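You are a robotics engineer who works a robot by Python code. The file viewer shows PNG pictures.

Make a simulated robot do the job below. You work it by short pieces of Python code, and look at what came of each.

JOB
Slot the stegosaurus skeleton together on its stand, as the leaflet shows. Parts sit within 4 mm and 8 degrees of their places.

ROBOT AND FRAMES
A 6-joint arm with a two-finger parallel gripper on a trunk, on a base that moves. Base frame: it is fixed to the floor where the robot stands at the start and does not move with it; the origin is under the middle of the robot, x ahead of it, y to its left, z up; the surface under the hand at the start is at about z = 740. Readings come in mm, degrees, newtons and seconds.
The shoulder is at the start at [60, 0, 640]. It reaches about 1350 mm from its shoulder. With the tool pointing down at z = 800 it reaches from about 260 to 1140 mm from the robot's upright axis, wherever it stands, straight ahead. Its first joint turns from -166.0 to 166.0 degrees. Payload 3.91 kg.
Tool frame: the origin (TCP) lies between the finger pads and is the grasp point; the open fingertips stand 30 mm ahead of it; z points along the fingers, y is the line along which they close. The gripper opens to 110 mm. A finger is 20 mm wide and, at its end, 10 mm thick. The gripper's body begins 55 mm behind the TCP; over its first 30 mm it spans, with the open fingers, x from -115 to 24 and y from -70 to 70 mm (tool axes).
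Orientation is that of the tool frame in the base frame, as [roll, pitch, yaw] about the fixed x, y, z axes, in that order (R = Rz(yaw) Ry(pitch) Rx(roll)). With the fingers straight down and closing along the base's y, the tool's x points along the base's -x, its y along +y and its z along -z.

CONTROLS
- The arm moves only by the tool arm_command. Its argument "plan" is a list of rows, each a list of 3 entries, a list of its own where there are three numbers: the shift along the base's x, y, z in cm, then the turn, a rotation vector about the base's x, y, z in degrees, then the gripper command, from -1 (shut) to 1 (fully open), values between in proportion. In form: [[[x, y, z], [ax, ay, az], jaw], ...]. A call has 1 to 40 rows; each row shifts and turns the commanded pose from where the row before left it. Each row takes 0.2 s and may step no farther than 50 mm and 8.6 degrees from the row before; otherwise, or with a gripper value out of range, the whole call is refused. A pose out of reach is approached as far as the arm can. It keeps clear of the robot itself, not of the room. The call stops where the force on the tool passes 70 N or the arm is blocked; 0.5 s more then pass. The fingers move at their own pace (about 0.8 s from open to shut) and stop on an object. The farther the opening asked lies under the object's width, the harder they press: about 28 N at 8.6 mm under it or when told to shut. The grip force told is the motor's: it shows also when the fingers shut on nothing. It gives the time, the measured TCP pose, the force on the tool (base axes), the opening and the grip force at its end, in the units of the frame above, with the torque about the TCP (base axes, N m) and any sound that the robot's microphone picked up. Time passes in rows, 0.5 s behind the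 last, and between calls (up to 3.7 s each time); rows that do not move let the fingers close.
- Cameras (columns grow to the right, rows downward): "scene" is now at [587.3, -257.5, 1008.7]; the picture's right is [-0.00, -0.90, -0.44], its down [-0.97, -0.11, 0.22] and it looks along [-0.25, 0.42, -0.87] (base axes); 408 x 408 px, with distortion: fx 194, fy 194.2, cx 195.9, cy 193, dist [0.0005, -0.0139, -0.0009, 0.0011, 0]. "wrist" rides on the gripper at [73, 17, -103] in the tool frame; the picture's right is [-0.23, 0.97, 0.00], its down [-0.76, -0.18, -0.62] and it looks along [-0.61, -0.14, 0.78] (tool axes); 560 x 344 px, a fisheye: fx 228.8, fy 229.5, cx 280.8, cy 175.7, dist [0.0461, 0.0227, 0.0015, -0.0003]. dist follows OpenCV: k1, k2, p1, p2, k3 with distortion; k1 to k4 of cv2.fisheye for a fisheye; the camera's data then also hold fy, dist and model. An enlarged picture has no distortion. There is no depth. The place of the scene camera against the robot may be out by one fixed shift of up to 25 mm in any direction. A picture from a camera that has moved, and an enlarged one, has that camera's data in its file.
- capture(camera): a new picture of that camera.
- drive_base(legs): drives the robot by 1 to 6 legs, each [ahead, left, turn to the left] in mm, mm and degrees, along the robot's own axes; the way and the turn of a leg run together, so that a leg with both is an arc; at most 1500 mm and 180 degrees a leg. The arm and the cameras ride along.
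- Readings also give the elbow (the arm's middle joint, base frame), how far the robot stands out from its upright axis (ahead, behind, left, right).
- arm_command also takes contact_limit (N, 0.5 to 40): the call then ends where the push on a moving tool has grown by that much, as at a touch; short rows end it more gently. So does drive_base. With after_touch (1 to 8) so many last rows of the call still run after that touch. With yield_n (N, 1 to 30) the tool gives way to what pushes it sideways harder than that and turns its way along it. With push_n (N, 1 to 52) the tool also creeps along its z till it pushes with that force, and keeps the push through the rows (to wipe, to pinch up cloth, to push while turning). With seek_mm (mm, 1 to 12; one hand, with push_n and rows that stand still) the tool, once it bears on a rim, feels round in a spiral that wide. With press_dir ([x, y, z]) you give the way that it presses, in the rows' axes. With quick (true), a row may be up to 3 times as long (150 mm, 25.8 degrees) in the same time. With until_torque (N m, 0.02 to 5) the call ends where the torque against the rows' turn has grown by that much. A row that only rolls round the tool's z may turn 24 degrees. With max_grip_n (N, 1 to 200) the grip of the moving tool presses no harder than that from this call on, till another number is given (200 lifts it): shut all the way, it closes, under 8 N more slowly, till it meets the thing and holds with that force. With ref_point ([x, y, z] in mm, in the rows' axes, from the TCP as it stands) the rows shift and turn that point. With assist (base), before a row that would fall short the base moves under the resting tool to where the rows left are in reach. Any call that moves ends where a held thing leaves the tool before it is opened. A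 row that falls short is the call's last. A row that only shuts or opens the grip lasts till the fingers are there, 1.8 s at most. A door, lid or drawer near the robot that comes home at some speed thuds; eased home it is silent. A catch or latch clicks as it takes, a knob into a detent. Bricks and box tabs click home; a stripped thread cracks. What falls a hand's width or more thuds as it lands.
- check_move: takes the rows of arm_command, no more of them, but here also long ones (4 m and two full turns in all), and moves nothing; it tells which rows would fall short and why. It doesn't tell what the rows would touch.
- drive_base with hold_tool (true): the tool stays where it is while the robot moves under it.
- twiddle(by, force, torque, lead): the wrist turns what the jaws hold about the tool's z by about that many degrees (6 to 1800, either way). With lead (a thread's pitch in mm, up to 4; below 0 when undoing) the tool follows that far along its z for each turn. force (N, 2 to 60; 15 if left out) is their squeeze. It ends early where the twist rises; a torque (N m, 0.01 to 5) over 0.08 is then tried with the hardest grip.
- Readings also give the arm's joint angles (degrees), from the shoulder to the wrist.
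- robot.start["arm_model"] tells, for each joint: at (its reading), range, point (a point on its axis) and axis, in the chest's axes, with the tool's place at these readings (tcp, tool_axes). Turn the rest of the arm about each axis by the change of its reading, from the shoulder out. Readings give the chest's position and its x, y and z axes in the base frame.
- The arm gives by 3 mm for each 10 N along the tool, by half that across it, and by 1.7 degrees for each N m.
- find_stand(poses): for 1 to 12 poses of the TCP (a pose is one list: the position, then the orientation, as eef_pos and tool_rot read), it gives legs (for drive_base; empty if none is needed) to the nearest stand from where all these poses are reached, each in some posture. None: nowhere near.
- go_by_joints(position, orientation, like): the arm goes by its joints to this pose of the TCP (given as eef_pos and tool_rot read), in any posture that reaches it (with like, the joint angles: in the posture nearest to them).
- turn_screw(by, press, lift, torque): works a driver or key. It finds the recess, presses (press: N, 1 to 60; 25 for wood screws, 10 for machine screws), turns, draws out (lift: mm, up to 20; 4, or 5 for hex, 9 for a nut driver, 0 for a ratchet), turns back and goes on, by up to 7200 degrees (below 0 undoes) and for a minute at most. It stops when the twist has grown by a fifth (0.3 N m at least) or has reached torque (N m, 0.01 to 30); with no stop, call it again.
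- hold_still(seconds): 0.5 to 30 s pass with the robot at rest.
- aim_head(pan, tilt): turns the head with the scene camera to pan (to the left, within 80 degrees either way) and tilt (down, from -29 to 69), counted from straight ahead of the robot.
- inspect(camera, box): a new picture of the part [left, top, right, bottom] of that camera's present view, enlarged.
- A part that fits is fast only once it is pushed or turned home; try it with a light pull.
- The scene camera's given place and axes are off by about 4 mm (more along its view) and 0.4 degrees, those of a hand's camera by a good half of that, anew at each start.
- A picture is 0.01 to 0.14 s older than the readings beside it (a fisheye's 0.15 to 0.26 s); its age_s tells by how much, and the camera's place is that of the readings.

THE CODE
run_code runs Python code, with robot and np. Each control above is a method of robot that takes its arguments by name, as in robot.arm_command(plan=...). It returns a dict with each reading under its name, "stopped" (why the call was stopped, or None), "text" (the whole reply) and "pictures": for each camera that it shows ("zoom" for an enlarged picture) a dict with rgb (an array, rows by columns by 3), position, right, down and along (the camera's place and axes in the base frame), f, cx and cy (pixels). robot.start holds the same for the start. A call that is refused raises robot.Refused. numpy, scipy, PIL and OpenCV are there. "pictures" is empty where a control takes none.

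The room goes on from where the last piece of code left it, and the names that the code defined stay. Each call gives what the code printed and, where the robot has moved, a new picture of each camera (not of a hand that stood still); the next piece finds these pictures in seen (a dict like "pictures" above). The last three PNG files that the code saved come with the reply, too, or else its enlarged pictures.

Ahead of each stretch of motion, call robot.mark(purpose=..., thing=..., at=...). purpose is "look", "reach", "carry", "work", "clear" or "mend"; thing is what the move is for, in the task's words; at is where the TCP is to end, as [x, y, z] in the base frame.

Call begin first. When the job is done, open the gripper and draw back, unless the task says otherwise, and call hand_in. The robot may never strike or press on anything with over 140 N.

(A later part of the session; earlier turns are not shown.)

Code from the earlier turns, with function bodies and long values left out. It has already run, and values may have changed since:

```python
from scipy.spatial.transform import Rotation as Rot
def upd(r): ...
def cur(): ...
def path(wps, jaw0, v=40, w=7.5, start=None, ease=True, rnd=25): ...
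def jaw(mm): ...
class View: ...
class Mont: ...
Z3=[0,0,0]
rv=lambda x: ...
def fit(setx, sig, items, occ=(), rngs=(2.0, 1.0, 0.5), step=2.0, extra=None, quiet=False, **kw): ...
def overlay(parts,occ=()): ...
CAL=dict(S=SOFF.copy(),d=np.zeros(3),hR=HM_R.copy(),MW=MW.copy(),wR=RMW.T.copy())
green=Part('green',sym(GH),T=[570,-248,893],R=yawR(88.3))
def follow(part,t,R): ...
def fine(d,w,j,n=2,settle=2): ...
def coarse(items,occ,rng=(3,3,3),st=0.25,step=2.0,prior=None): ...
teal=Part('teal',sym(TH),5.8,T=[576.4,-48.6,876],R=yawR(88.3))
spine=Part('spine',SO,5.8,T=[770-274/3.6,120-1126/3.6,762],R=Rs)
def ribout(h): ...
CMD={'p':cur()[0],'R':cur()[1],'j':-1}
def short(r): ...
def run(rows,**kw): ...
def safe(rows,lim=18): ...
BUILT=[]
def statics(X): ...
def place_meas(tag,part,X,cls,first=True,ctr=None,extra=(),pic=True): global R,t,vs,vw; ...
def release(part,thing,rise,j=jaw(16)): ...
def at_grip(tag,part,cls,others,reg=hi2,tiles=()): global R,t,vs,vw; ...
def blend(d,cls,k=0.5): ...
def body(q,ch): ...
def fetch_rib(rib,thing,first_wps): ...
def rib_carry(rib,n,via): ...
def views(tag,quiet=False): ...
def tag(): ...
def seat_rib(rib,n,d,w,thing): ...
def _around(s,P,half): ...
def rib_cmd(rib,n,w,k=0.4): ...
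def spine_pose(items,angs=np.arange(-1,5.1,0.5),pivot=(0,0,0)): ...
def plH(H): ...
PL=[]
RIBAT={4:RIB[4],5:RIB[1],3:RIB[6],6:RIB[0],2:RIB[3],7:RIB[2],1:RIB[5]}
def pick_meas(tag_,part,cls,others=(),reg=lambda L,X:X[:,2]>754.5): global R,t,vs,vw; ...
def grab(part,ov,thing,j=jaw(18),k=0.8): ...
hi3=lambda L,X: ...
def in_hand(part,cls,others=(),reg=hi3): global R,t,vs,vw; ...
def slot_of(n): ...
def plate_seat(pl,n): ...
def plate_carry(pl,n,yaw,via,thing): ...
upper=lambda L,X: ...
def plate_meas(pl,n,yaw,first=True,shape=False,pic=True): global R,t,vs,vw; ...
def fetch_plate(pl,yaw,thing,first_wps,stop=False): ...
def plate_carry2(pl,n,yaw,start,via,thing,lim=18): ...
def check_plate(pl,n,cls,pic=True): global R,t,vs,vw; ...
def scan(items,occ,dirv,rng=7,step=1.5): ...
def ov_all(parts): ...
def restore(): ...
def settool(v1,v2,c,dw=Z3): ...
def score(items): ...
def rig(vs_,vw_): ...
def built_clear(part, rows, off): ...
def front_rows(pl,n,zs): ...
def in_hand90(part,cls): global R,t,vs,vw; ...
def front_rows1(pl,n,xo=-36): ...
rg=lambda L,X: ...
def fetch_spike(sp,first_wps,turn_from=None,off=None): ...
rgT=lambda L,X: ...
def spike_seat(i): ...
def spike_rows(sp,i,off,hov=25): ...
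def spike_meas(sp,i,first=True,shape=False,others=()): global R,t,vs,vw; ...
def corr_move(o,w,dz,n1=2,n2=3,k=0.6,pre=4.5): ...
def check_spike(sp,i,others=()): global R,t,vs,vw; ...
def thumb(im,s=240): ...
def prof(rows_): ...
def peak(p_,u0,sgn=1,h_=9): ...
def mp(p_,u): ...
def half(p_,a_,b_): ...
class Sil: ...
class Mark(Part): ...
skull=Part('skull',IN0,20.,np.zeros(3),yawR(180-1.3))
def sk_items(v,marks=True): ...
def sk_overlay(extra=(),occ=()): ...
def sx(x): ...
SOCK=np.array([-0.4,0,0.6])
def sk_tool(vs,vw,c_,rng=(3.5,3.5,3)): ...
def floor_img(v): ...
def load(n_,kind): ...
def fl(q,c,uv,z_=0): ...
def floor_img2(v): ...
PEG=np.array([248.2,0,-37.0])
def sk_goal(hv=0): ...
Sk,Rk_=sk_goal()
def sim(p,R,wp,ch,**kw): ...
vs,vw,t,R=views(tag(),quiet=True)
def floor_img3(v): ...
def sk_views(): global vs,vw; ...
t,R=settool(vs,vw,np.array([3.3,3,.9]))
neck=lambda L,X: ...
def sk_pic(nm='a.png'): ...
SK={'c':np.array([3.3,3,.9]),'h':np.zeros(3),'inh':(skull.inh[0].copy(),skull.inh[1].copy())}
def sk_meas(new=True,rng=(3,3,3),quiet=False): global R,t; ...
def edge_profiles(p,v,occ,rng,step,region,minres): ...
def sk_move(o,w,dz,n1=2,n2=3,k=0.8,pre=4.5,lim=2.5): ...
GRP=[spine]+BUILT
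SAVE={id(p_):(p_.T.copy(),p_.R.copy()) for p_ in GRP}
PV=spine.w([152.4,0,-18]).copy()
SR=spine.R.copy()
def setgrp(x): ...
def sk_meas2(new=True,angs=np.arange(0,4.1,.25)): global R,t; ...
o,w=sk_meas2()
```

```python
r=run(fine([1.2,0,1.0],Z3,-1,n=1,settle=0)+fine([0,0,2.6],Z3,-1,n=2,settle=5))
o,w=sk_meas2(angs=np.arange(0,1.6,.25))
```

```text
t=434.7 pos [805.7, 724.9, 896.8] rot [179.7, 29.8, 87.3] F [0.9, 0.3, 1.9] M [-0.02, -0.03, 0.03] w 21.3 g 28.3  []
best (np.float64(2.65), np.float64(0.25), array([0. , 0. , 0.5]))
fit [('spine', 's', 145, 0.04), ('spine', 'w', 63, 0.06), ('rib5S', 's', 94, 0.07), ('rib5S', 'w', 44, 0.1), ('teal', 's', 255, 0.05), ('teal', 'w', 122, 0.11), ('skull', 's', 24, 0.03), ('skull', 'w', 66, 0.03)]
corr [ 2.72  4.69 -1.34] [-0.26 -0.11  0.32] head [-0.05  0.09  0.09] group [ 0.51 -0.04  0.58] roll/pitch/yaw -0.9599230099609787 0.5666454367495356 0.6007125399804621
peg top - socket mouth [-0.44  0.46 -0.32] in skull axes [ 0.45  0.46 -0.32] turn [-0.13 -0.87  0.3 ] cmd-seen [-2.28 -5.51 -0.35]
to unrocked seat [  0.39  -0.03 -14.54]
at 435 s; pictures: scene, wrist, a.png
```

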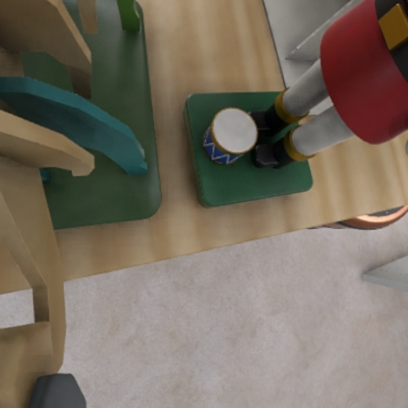

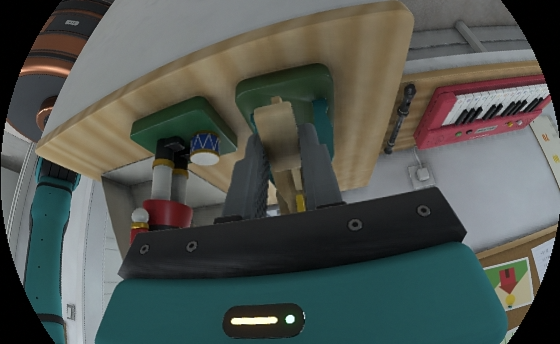

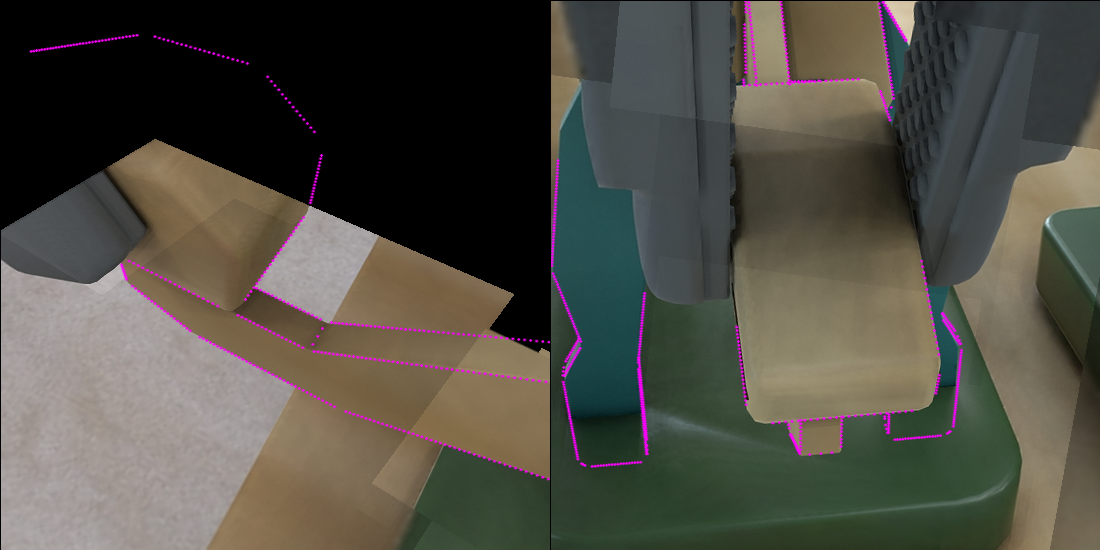

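```python
r=run(fine([0,0,2.0],Z3,-1,n=1,settle=1)+fine([-0.5,0.4,0],Z3,-1,n=1,settle=5))
o,w=sk_meas2(angs=np.arange(0,.6,.25))
```

```text
t=436.4 pos [804.8, 725.3, 898.7] rot [179.5, 29.6, 87.2] F [0.3, 0.7, -0.4] M [0.02, 0.02, -0.01] w 21.3 g 28.8  []
best (np.float64(3.09), np.float64(0.0), array([0., 0., 0.]))
fit [('spine', 's', 152, 0.04), ('spine', 'w', 64, 0.06), ('rib5S', 's', 92, 0.06), ('rib5S', 'w', 46, 0.05), ('yellow2', 'w', 5, 0.05), ('teal', 's', 261, 0.05), ('teal', 'w', 137, 0.11), ('skull', 's', 24, 0.04), ('skull', 'w', 66, 0.03)]
corr [ 2.61  4.36 -1.18] [-0.26 -0.1   0.39] head [-0.09 -0.02 -0.1 ] group [ 0.4  -0.12  0.32] roll/pitch/yaw -0.22595390184913006 0.09917318908390028 0.5429457997138855
peg top - socket mouth [-0.05  0.63 -2.69] in skull axes [ 0.65  0.07 -2.69] turn [ 0.3  -0.16  0.18] cmd-seen [-2.47 -4.82 -1.27]
to unrocked seat [  0.68   0.2  -17.44]
at 436 s; pictures: scene, wrist, a.png
```

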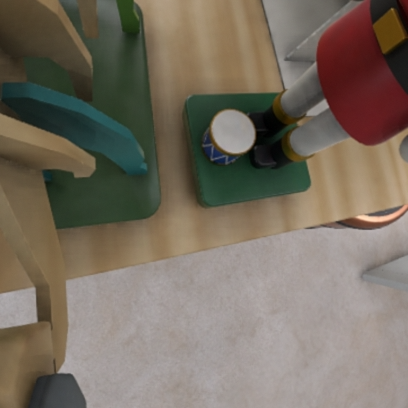

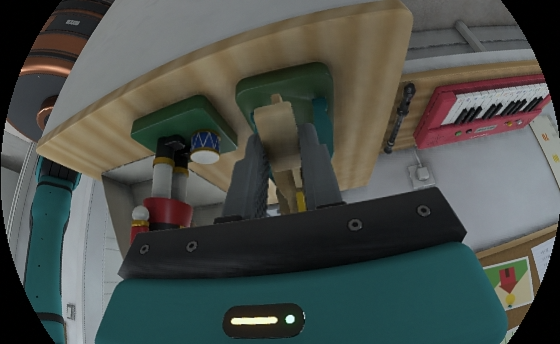

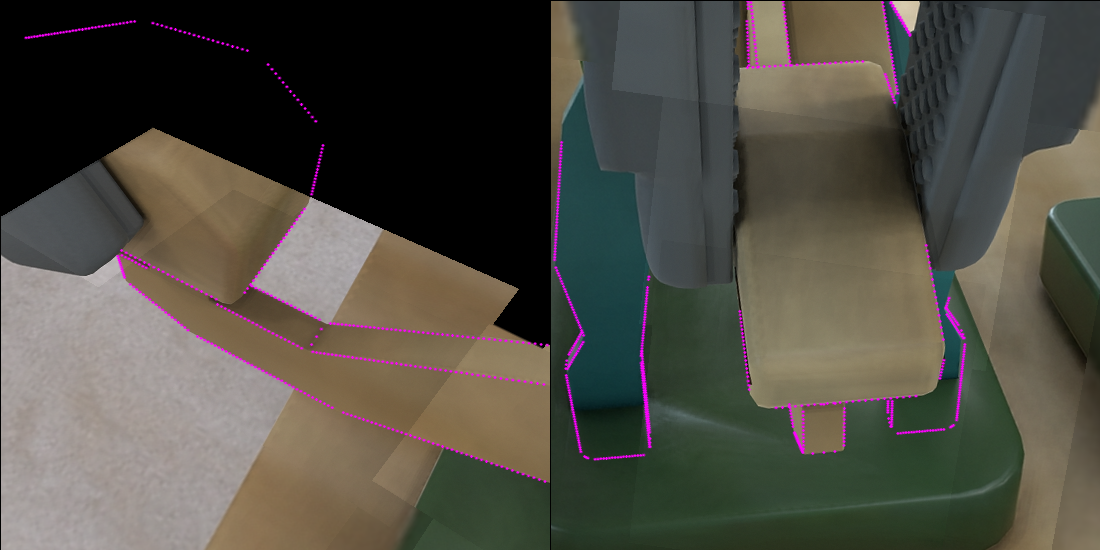

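```python
robot.mark(purpose='carry',thing='skull',at=Sk.tolist())
r=run(fine([-0.1,0.5,-1.9],Z3,-1,n=2,settle=5))
o,w=sk_meas2(angs=np.arange(0,.6,.25))
```

```text
t=437.9 pos [806.1, 726.6, 897.6] rot [179.5, 29.6, 87.2] F [-1.2, -0.8, 0.1] M [-0.01, -0.02, -0.01] w 21.3 g 27.7  []
best (np.float64(3.07), np.float64(0.25), array([0. , 0. , 0.5]))
fit [('spine', 's', 150, 0.04), ('spine', 'w', 61, 0.05), ('rib5S', 's', 93, 0.07), ('rib5S', 'w', 46, 0.05), ('teal', 's', 255, 0.05), ('teal', 'w', 123, 0.09), ('skull', 's', 24, 0.05), ('skull', 'w', 66, 0.04)]
corr [ 2.65  4.45 -1.01] [-0.22 -0.08  0.41] head [-0.14  0.01 -0.12] group [ 0.42 -0.18  0.34] roll/pitch/yaw -0.17856443310549036 0.10000346745091584 0.580129834947648
peg top - socket mouth [ 0.02 -0.44 -1.09] in skull axes [-0.43 -0.04 -1.1 ] turn [ 0.25 -0.13  0.2 ] cmd-seen [-2.52 -5.42 -1.63]
to unrocked seat [  0.75  -0.89 -15.86]
at 438 s; pictures: scene, wrist, a.png
```

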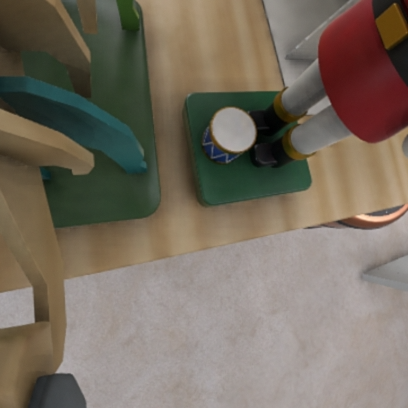

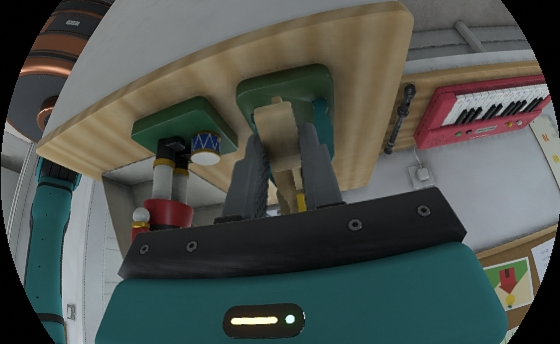

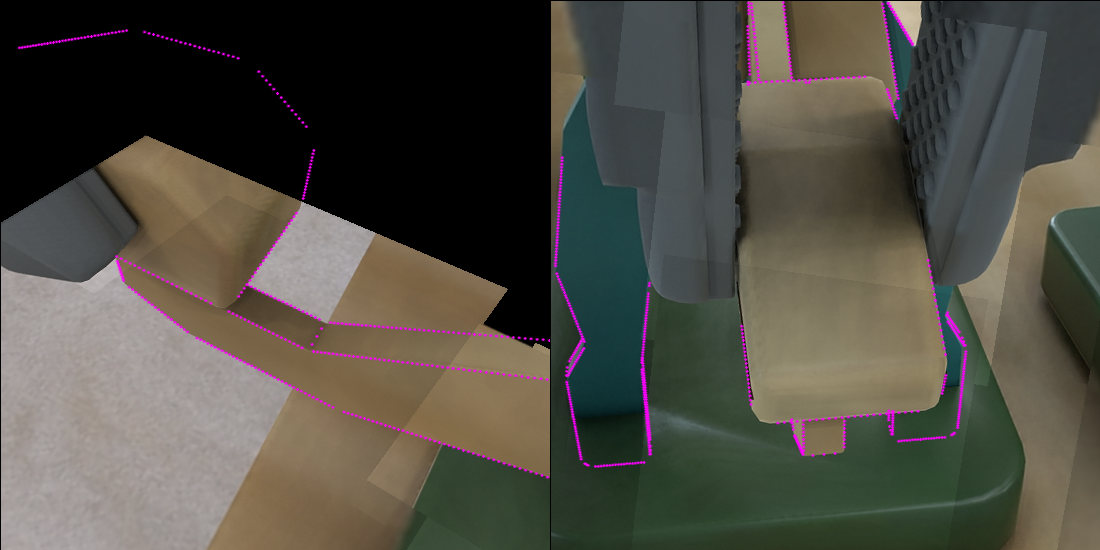

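```python
r=run(fine([0,-0.2,-4.2],Z3,-1,n=4,settle=5))
o,w=sk_meas2(angs=np.arange(0,3.1,.25))
```

```text
t=439.8 pos [806.2, 727.0, 892.7] rot [179.6, 29.7, 87.3] F [-0.9, 0.4, 0.0] M [-0.03, 0.01, -0.02] w 21.3 g 28.2  []
best (np.float64(2.59), np.float64(0.25), array([0. , 1. , 0.5]))
fit [('spine', 's', 135, 0.03), ('spine', 'w', 61, 0.05), ('rib5S', 's', 85, 0.07), ('rib5S', 'w', 47, 0.06), ('teal', 's', 247, 0.06), ('teal', 'w', 116, 0.08), ('skull', 's', 26, 0.04), ('skull', 'w', 66, 0.02)]
corr [ 2.85  3.49 -0.54] [ 0.15 -0.17  0.21] head [-0.28 -0.3   0.44] group [ 0.65 -0.16  0.78] roll/pitch/yaw -0.19755775018930005 -0.21722086564219656 0.5140516502813921
peg top - socket mouth [-0.46 -0.25  4.02] in skull axes [-0.27  0.45  4.02] turn [ 0.23 -0.08  0.31] cmd-seen [-3.12 -5.45 -1.8 ]
to unrocked seat [  0.16  -0.95 -11.72]
at 440 s; pictures: scene, wrist, a.png
```

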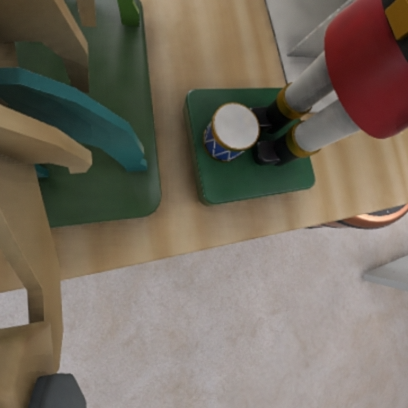

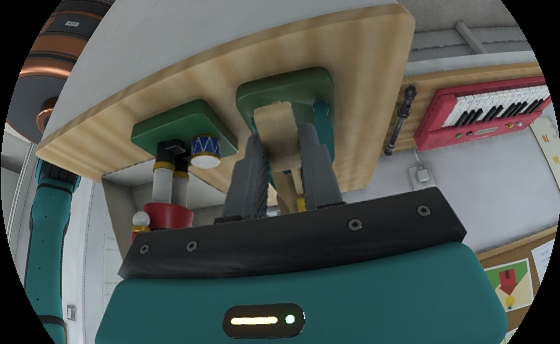

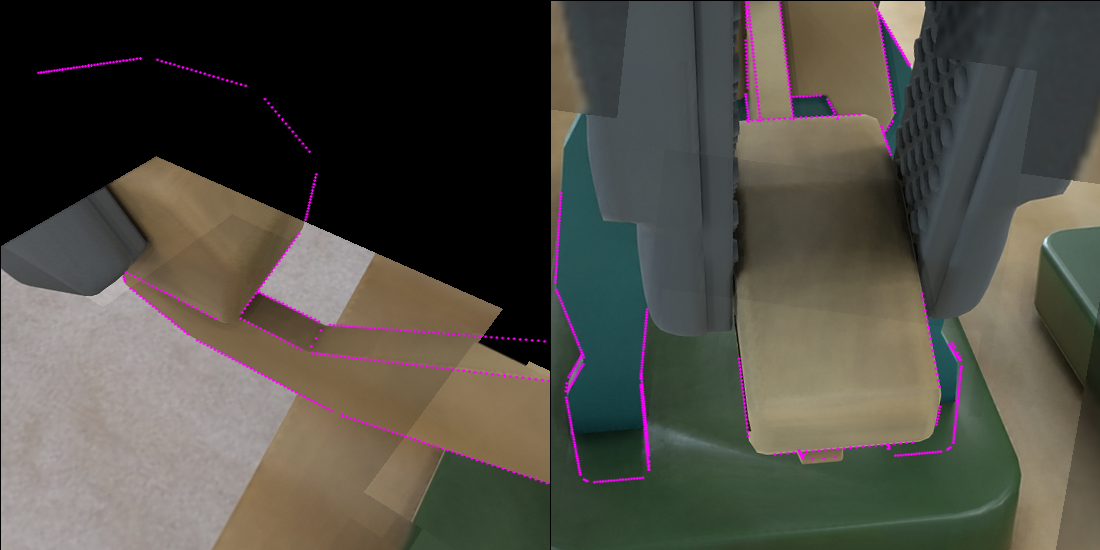

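```python
r=run(fine([-0.5,-0.3,-3],Z3,-1,n=2,settle=0)+fine([0,0,-7.5],Z3,-1,n=3,settle=5),contact_limit=2.5)
SK['c']=np.array([2.7,4.3,-1.0])
o,w=sk_meas2(angs=np.arange(0,3.1,.25))
```

```text
t=442.0 pos [804.0, 726.2, 883.6] rot [179.6, 30.0, 87.2] F [0.6, -1.3, -0.7] M [-0.01, -0.04, 0.01] w 21.3 g 28.1  []
best (np.float64(2.11), np.float64(0.25), array([-1.5,  1. ,  1. ]))
fit [('spine', 's', 84, 0.04), ('spine', 'w', 54, 0.04), ('rib5S', 's', 64, 0.09), ('rib5S', 'w', 43, 0.11), ('teal', 's', 250, 0.06), ('teal', 'w', 99, 0.09), ('skull', 's', 24, 0.01), ('skull', 'w', 66, 0.03)]
corr [ 3.47  4.16 -1.63] [-0.19  0.06  0.19] head [-0.07 -0.11  0.33] group [0.67 0.07 0.65] roll/pitch/yaw -0.13930752384768827 0.11888894858473806 0.8180094799212462
peg top - socket mouth [-0.01 -0.04 14.17] in skull axes [-0.13  0.06 14.17] turn [ 0.23 -0.23  0.61] cmd-seen [-2.54 -5.73 -1.32]
to unrocked seat [ 1.36 -0.76 -0.88]
at 442 s; pictures: scene, wrist, a.png
```

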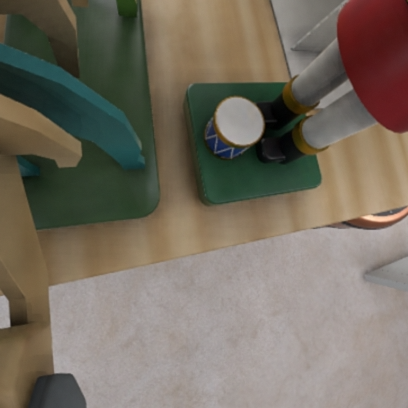

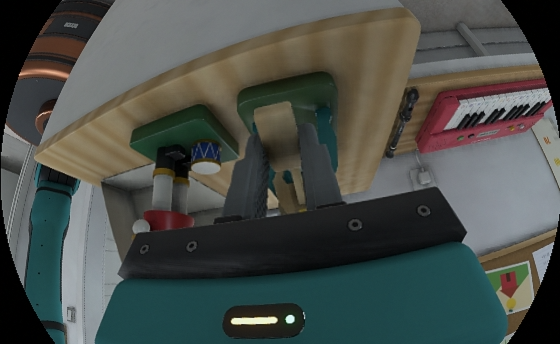

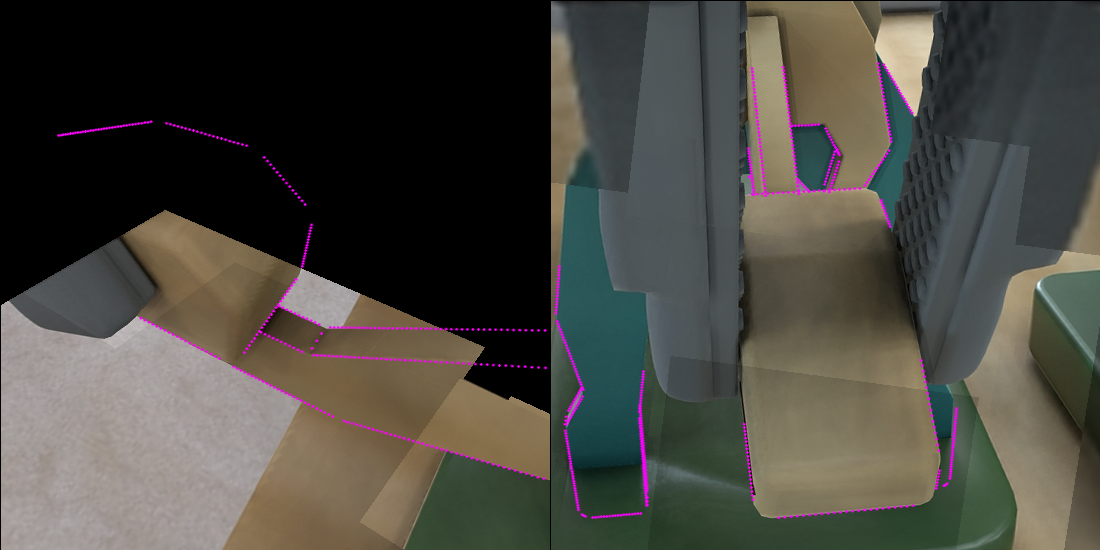

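```python
p=CMD['p'].copy(); zt=CMD['R'].as_matrix()[:,2]; PE=np.array([715,835,985.])
robot.mark(purpose='clear',thing='skull',at=PE.tolist())
skull.held=False
rows=[[Z3,Z3,jaw(36)]]+path([(p-zt*60,CMD['R'],jaw(42)),(PE,CMD['R'],jaw(70))],jaw(36),start=(p,CMD['R']),v=30,rnd=25)+[[Z3,Z3,jaw(70)]]*3
r=run(safe(rows))
```

```text
12 rows, clearance ((77, 'fore', 'nut'), [806.0, 725.0, 882.0]) ik 0.0
t=445.1 pos [714.7, 836.0, 987.3] rot [179.5, 30.0, 87.3] F [-0.8, 0.0, 0.1] M [0.01, 0.03, -0.01] w 69.4 g 0.0  []
at 445 s; pictures: scene, wrist
```

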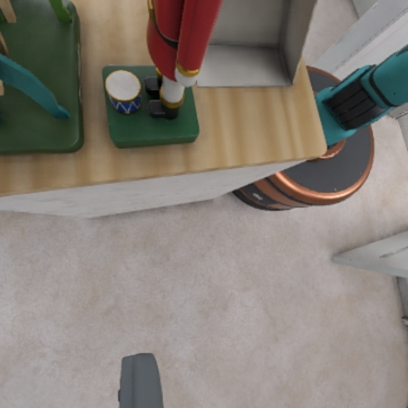

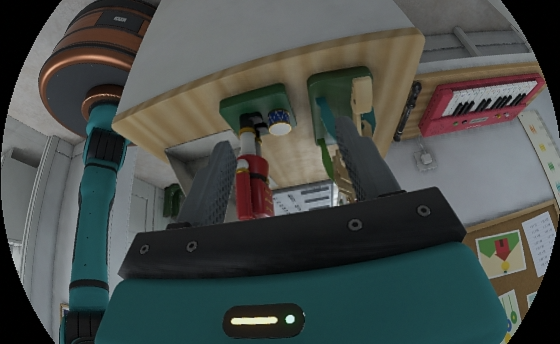

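```python
vs,vw,t,R=views(tag(),quiet=True)
for b_ in ([330,60,400,130],[300,60,380,140],[310,130,380,210]): vw.add(b_)
VW_END=vw; VS_END=vs
a_=R.T@(np.array([800,590,870.])-vs.c); a_/=np.linalg.norm(a_); tilt=np.degrees(np.arcsin(a_[0])); pan=np.degrees(np.arctan2(a_[1],a_[2])); print(pan,tilt)
robot.mark(purpose='look',thing='stegosaurus skeleton',at=PE.tolist())
r=upd(robot.aim_head(pan=float(np.clip(pan,-79,79)),tilt=float(np.clip(tilt,-28,68)))); short(r)
```

```text
31.6197819928403 -13.62550139422268
t=446.6 pos [715.9, 834.4, 986.1] rot [179.5, 30.0, 87.3] F [0.7, -0.2, -0.1] M [0.01, 0.01, -0.02] w 69.4 g 0.0  []
at 447 s; pictures: scene, wrist, 1147_zoom.png, 1148_zoom.png, 1149_zoom.png
```

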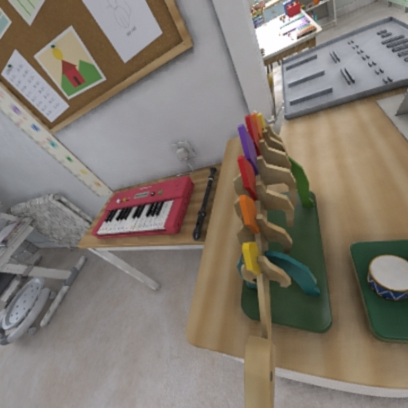

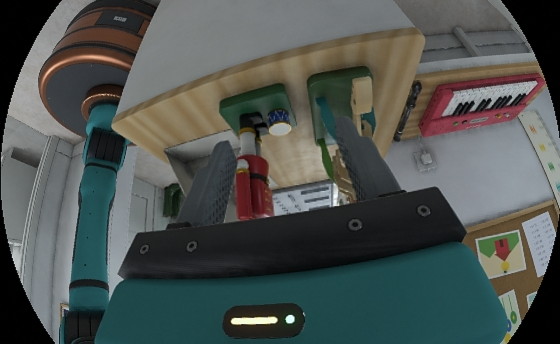

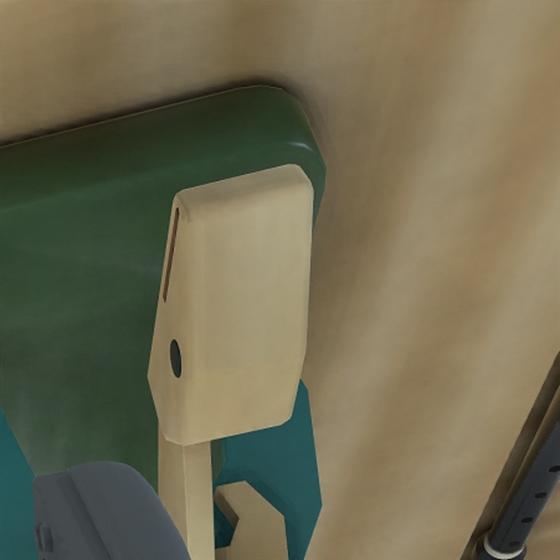

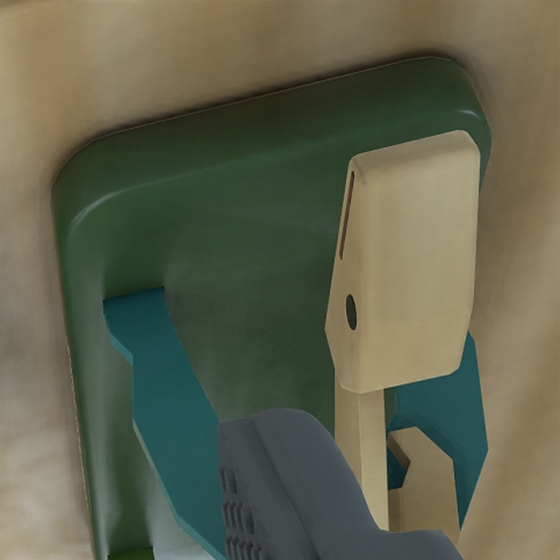

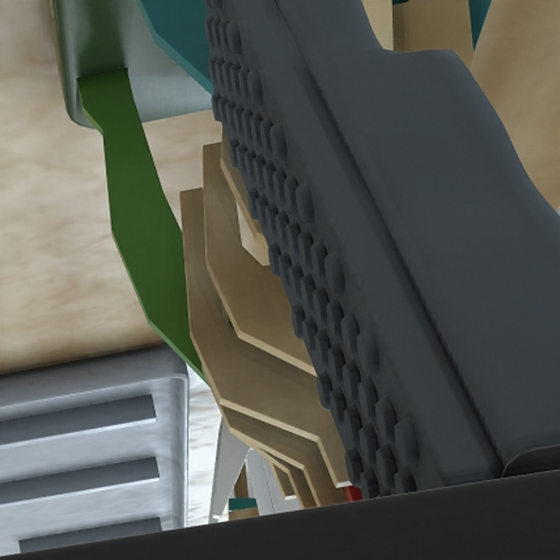

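```python
ps=robot.capture(camera='scene')['pictures']['scene']; vf=View('scene',ps); Rt_=cur()[1].as_matrix()
vf.c=vf.c0+CAL['S']+Rt_@CAL['d']+SK['c']; vf.t=cur()[0]+[3,3,0]; vf.Rt=Rt_; vf.width=69.4; print(vf.c)
for b_ in ([225,95,300,170],[230,150,305,225],[270,145,340,215],[225,205,305,285],[265,235,335,305],[225,275,300,350],[222,332,297,407],[195,90,355,250],[195,235,365,405]): vf.add(b_)
restore(); skull.R=spine.R.copy(); skull.T=spine.w(PEG)-spine.R@SOCK
allp=[spine]+BUILT; up_=lambda L,X_:X_[:,2]>767
its=[(p_,vf,None) for p_ in allp]+[(p_,vf,up_) for p_ in (teal,green)]; oc=allp+[teal,green,skull]
sh,q,N=coarse(its,oc,(5,5,5),st=.5,step=3); print(sh,q,N)
c1=vf.c-sh; R1=vf.R.copy()
def sx(x): vf.c=c1+x[:3]; vf.R=rv(x[3:])@R1
x,sd=fit(sx,[2,2,2,.5,.5,.5],its,occ=oc,rngs=(2,1.5,1,.6),step=2); print(x)
def fin(nm='a.png'):
    cr=[vf.crop([800,480,900],190,600,upv=[0,0,1]),vf.crop([806,660,860],170,600,upv=[0,0,1])]
    Mont(cr,2,'b.png'); Mont(cr,2,nm).save(lambda im,c:(overlay(allp+[teal,green],oc)(im,c),overlay([i[0] for i in sk_items(vf)],[])(im,c)))
fin()
```

```text
[ 749.52  719.75 1092.68]
[0.  0.5 2. ] 3.17 1366
fit [('spine', 's', 210, 0.07), ('rib4XL', 's', 187, 0.06), ('rib1L', 's', 95, 0.1), ('rib6L', 's', 186, 0.06), ('rib0M', 's', 81, 0.13), ('rib3M', 's', 153, 0.06), ('rib2S', 's', 74, 0.15), ('rib5S', 's', 149, 0.11), ('purple5', 's', 100, 0.04), ('red3', 's', 77, 0.08), ('orange6', 's', 58, 0.08), ('yellow4', 's', 40, 0.14), ('red1', 's', 103, 0.08), ('orange0', 's', 88, 0.1), ('yellow2', 's', 79, 0.09), ('spikeA', 's', 87, 0.07), ('spikeB', 's', 103, 0.09), ('teal', 's', 227, 0.09), ('green', 's', 132, 0.28)]
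[-0.49  0.32  0.27  0.01  0.11  0.08]
at 447 s; pictures: b.png, a.png
```

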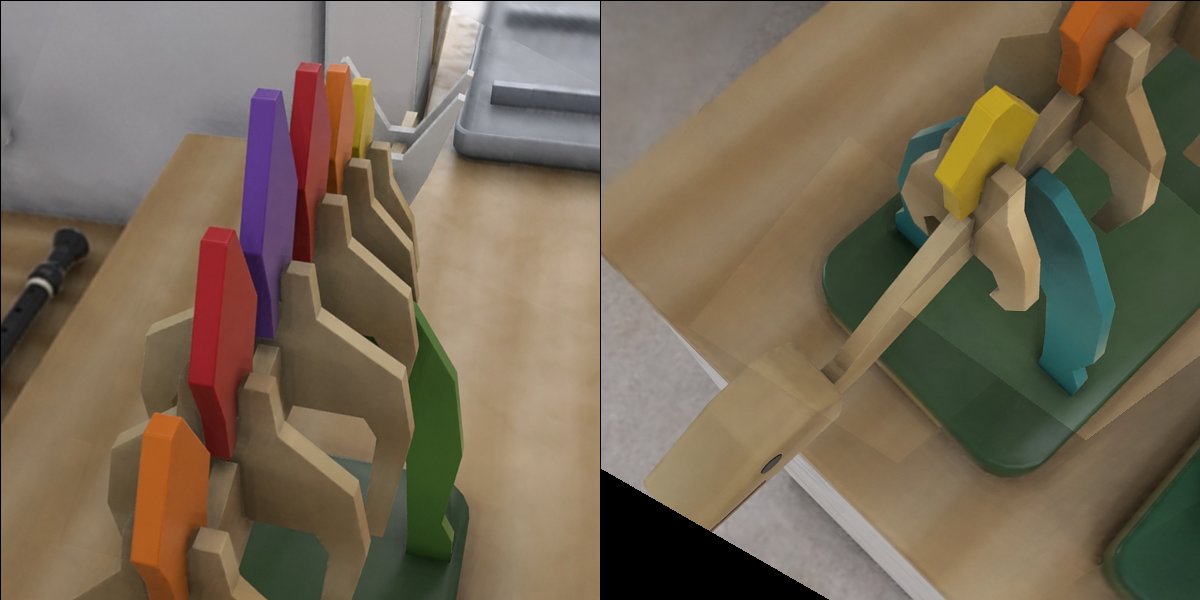

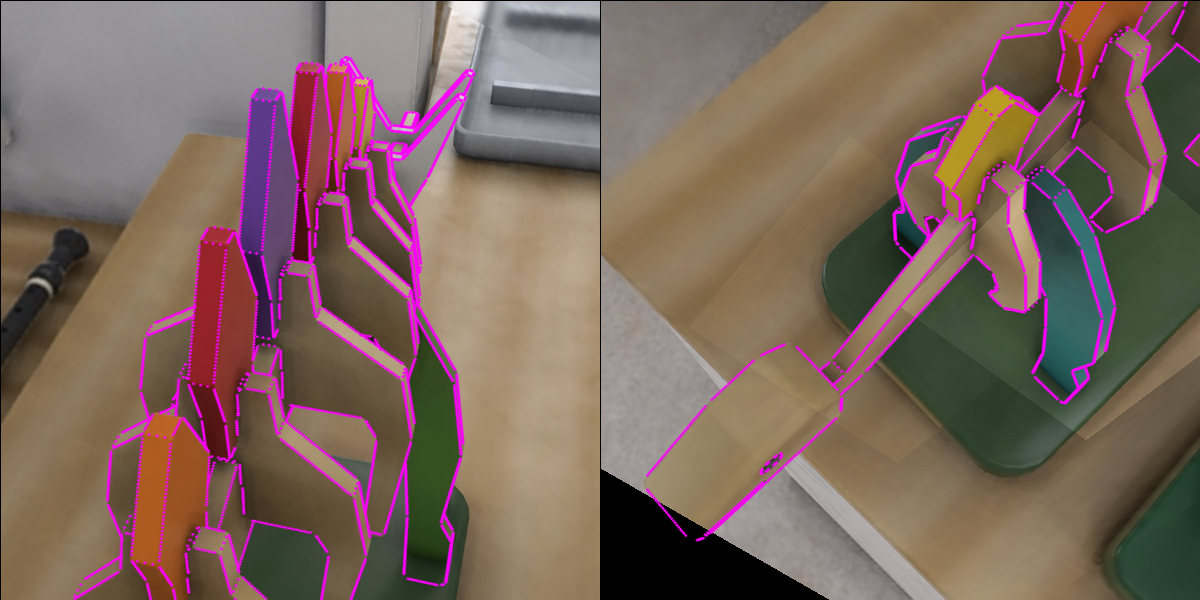

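```python
a,b=VS_END,VW_END; settool(a,b,np.array([2.7,4.3,-1.0]))
st=[(spine,b,neck),(RIBAT[1],b,None),(teal,b,up_),(green,b,up_),(teal,a,up_)]
sh,q,N=coarse(st,oc,(4,4,4),st=.5,step=2); c2=np.array([2.7,4.3,-1.0])-sh
T1=skull.T.copy(); R1s=skull.R.copy()
def sx(x): settool(a,b,c2+x[:3],x[3:6]); skull.T=T1+R1s@x[6:9]; skull.R=R1s@rv(x[9:12])
x,sd=fit(sx,[1,1,1,.2,.2,.2,1,1,1.5,2,3,2],st[:-1]+sk_items(b)+sk_items(vf),occ=oc,rngs=(2,1.2,.7,.4),step=1.5,quiet=True)
print('skull shift',x[6:9],'turn',x[9:12],'+-',sd[6:])
for p_ in allp+[teal,green]:
    sh,q,N=coarse([(p_,vf,up_)],oc,(1.5,.01,4),st=.25,step=2,prior=np.array([4,4,10])); print(p_.name,np.round(sh[[0,2]],2),q,N)
Mont([b.crop(skull.w([8,0,10]),90,450,upv=[0,0,1]),vf.crop(skull.w([8,0,10]),90,450,upv=[0,0,1])],2).save(sk_overlay([spine],BUILT))
```

```text
skull shift [-0.39  0.33  0.76] turn [ 0.29  1.14 -0.28] +- [0.08 0.04 0.11 0.14 0.21 0.09]
spine [0. 0.] 3.79 167
rib4XL [0. 0.] 3.69 181
rib1L [ 0.   -0.25] 3.71 89
rib6L [0. 0.] 3.73 171
rib0M [0.25 0.25] 3.62 76
rib3M [0. 0.] 3.46 133
rib2S [0.25 0.25] 3.53 70
rib5S [0.25 0.  ] 3.77 135
purple5 [0. 0.] 3.92 100
red3 [0.   0.25] 4.06 77
orange6 [0. 0.] 3.77 58
yellow4 [0.   0.25] 3.72 40
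red1 [0.   0.25] 3.97 103
orange0 [ 0.   -0.25] 3.72 79
yellow2 [0. 0.] 3.95 61
spikeA [-0.25  0.25] 3.58 87
spikeB [0. 0.] 3.14 106
teal [0. 0.] 3.94 222
green [-0.25  0.  ] 4.2 134
at 447 s; pictures: a.png
```

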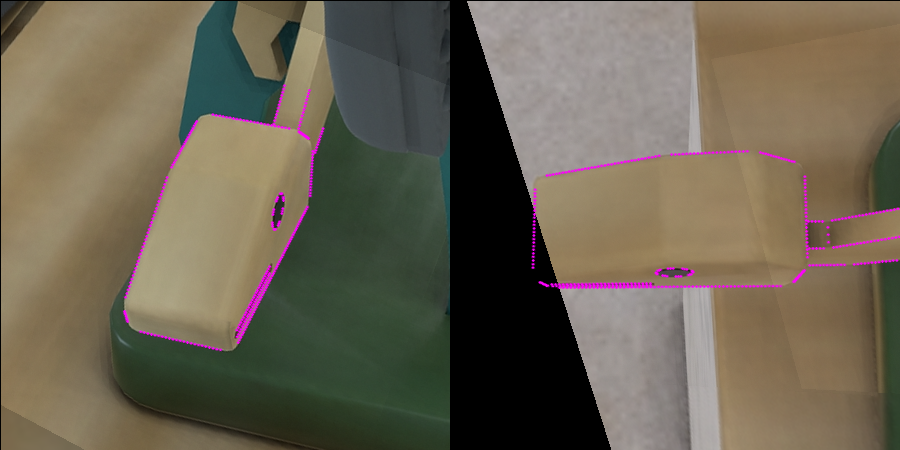

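Request:
hand_in()

```text
Handed in.
```

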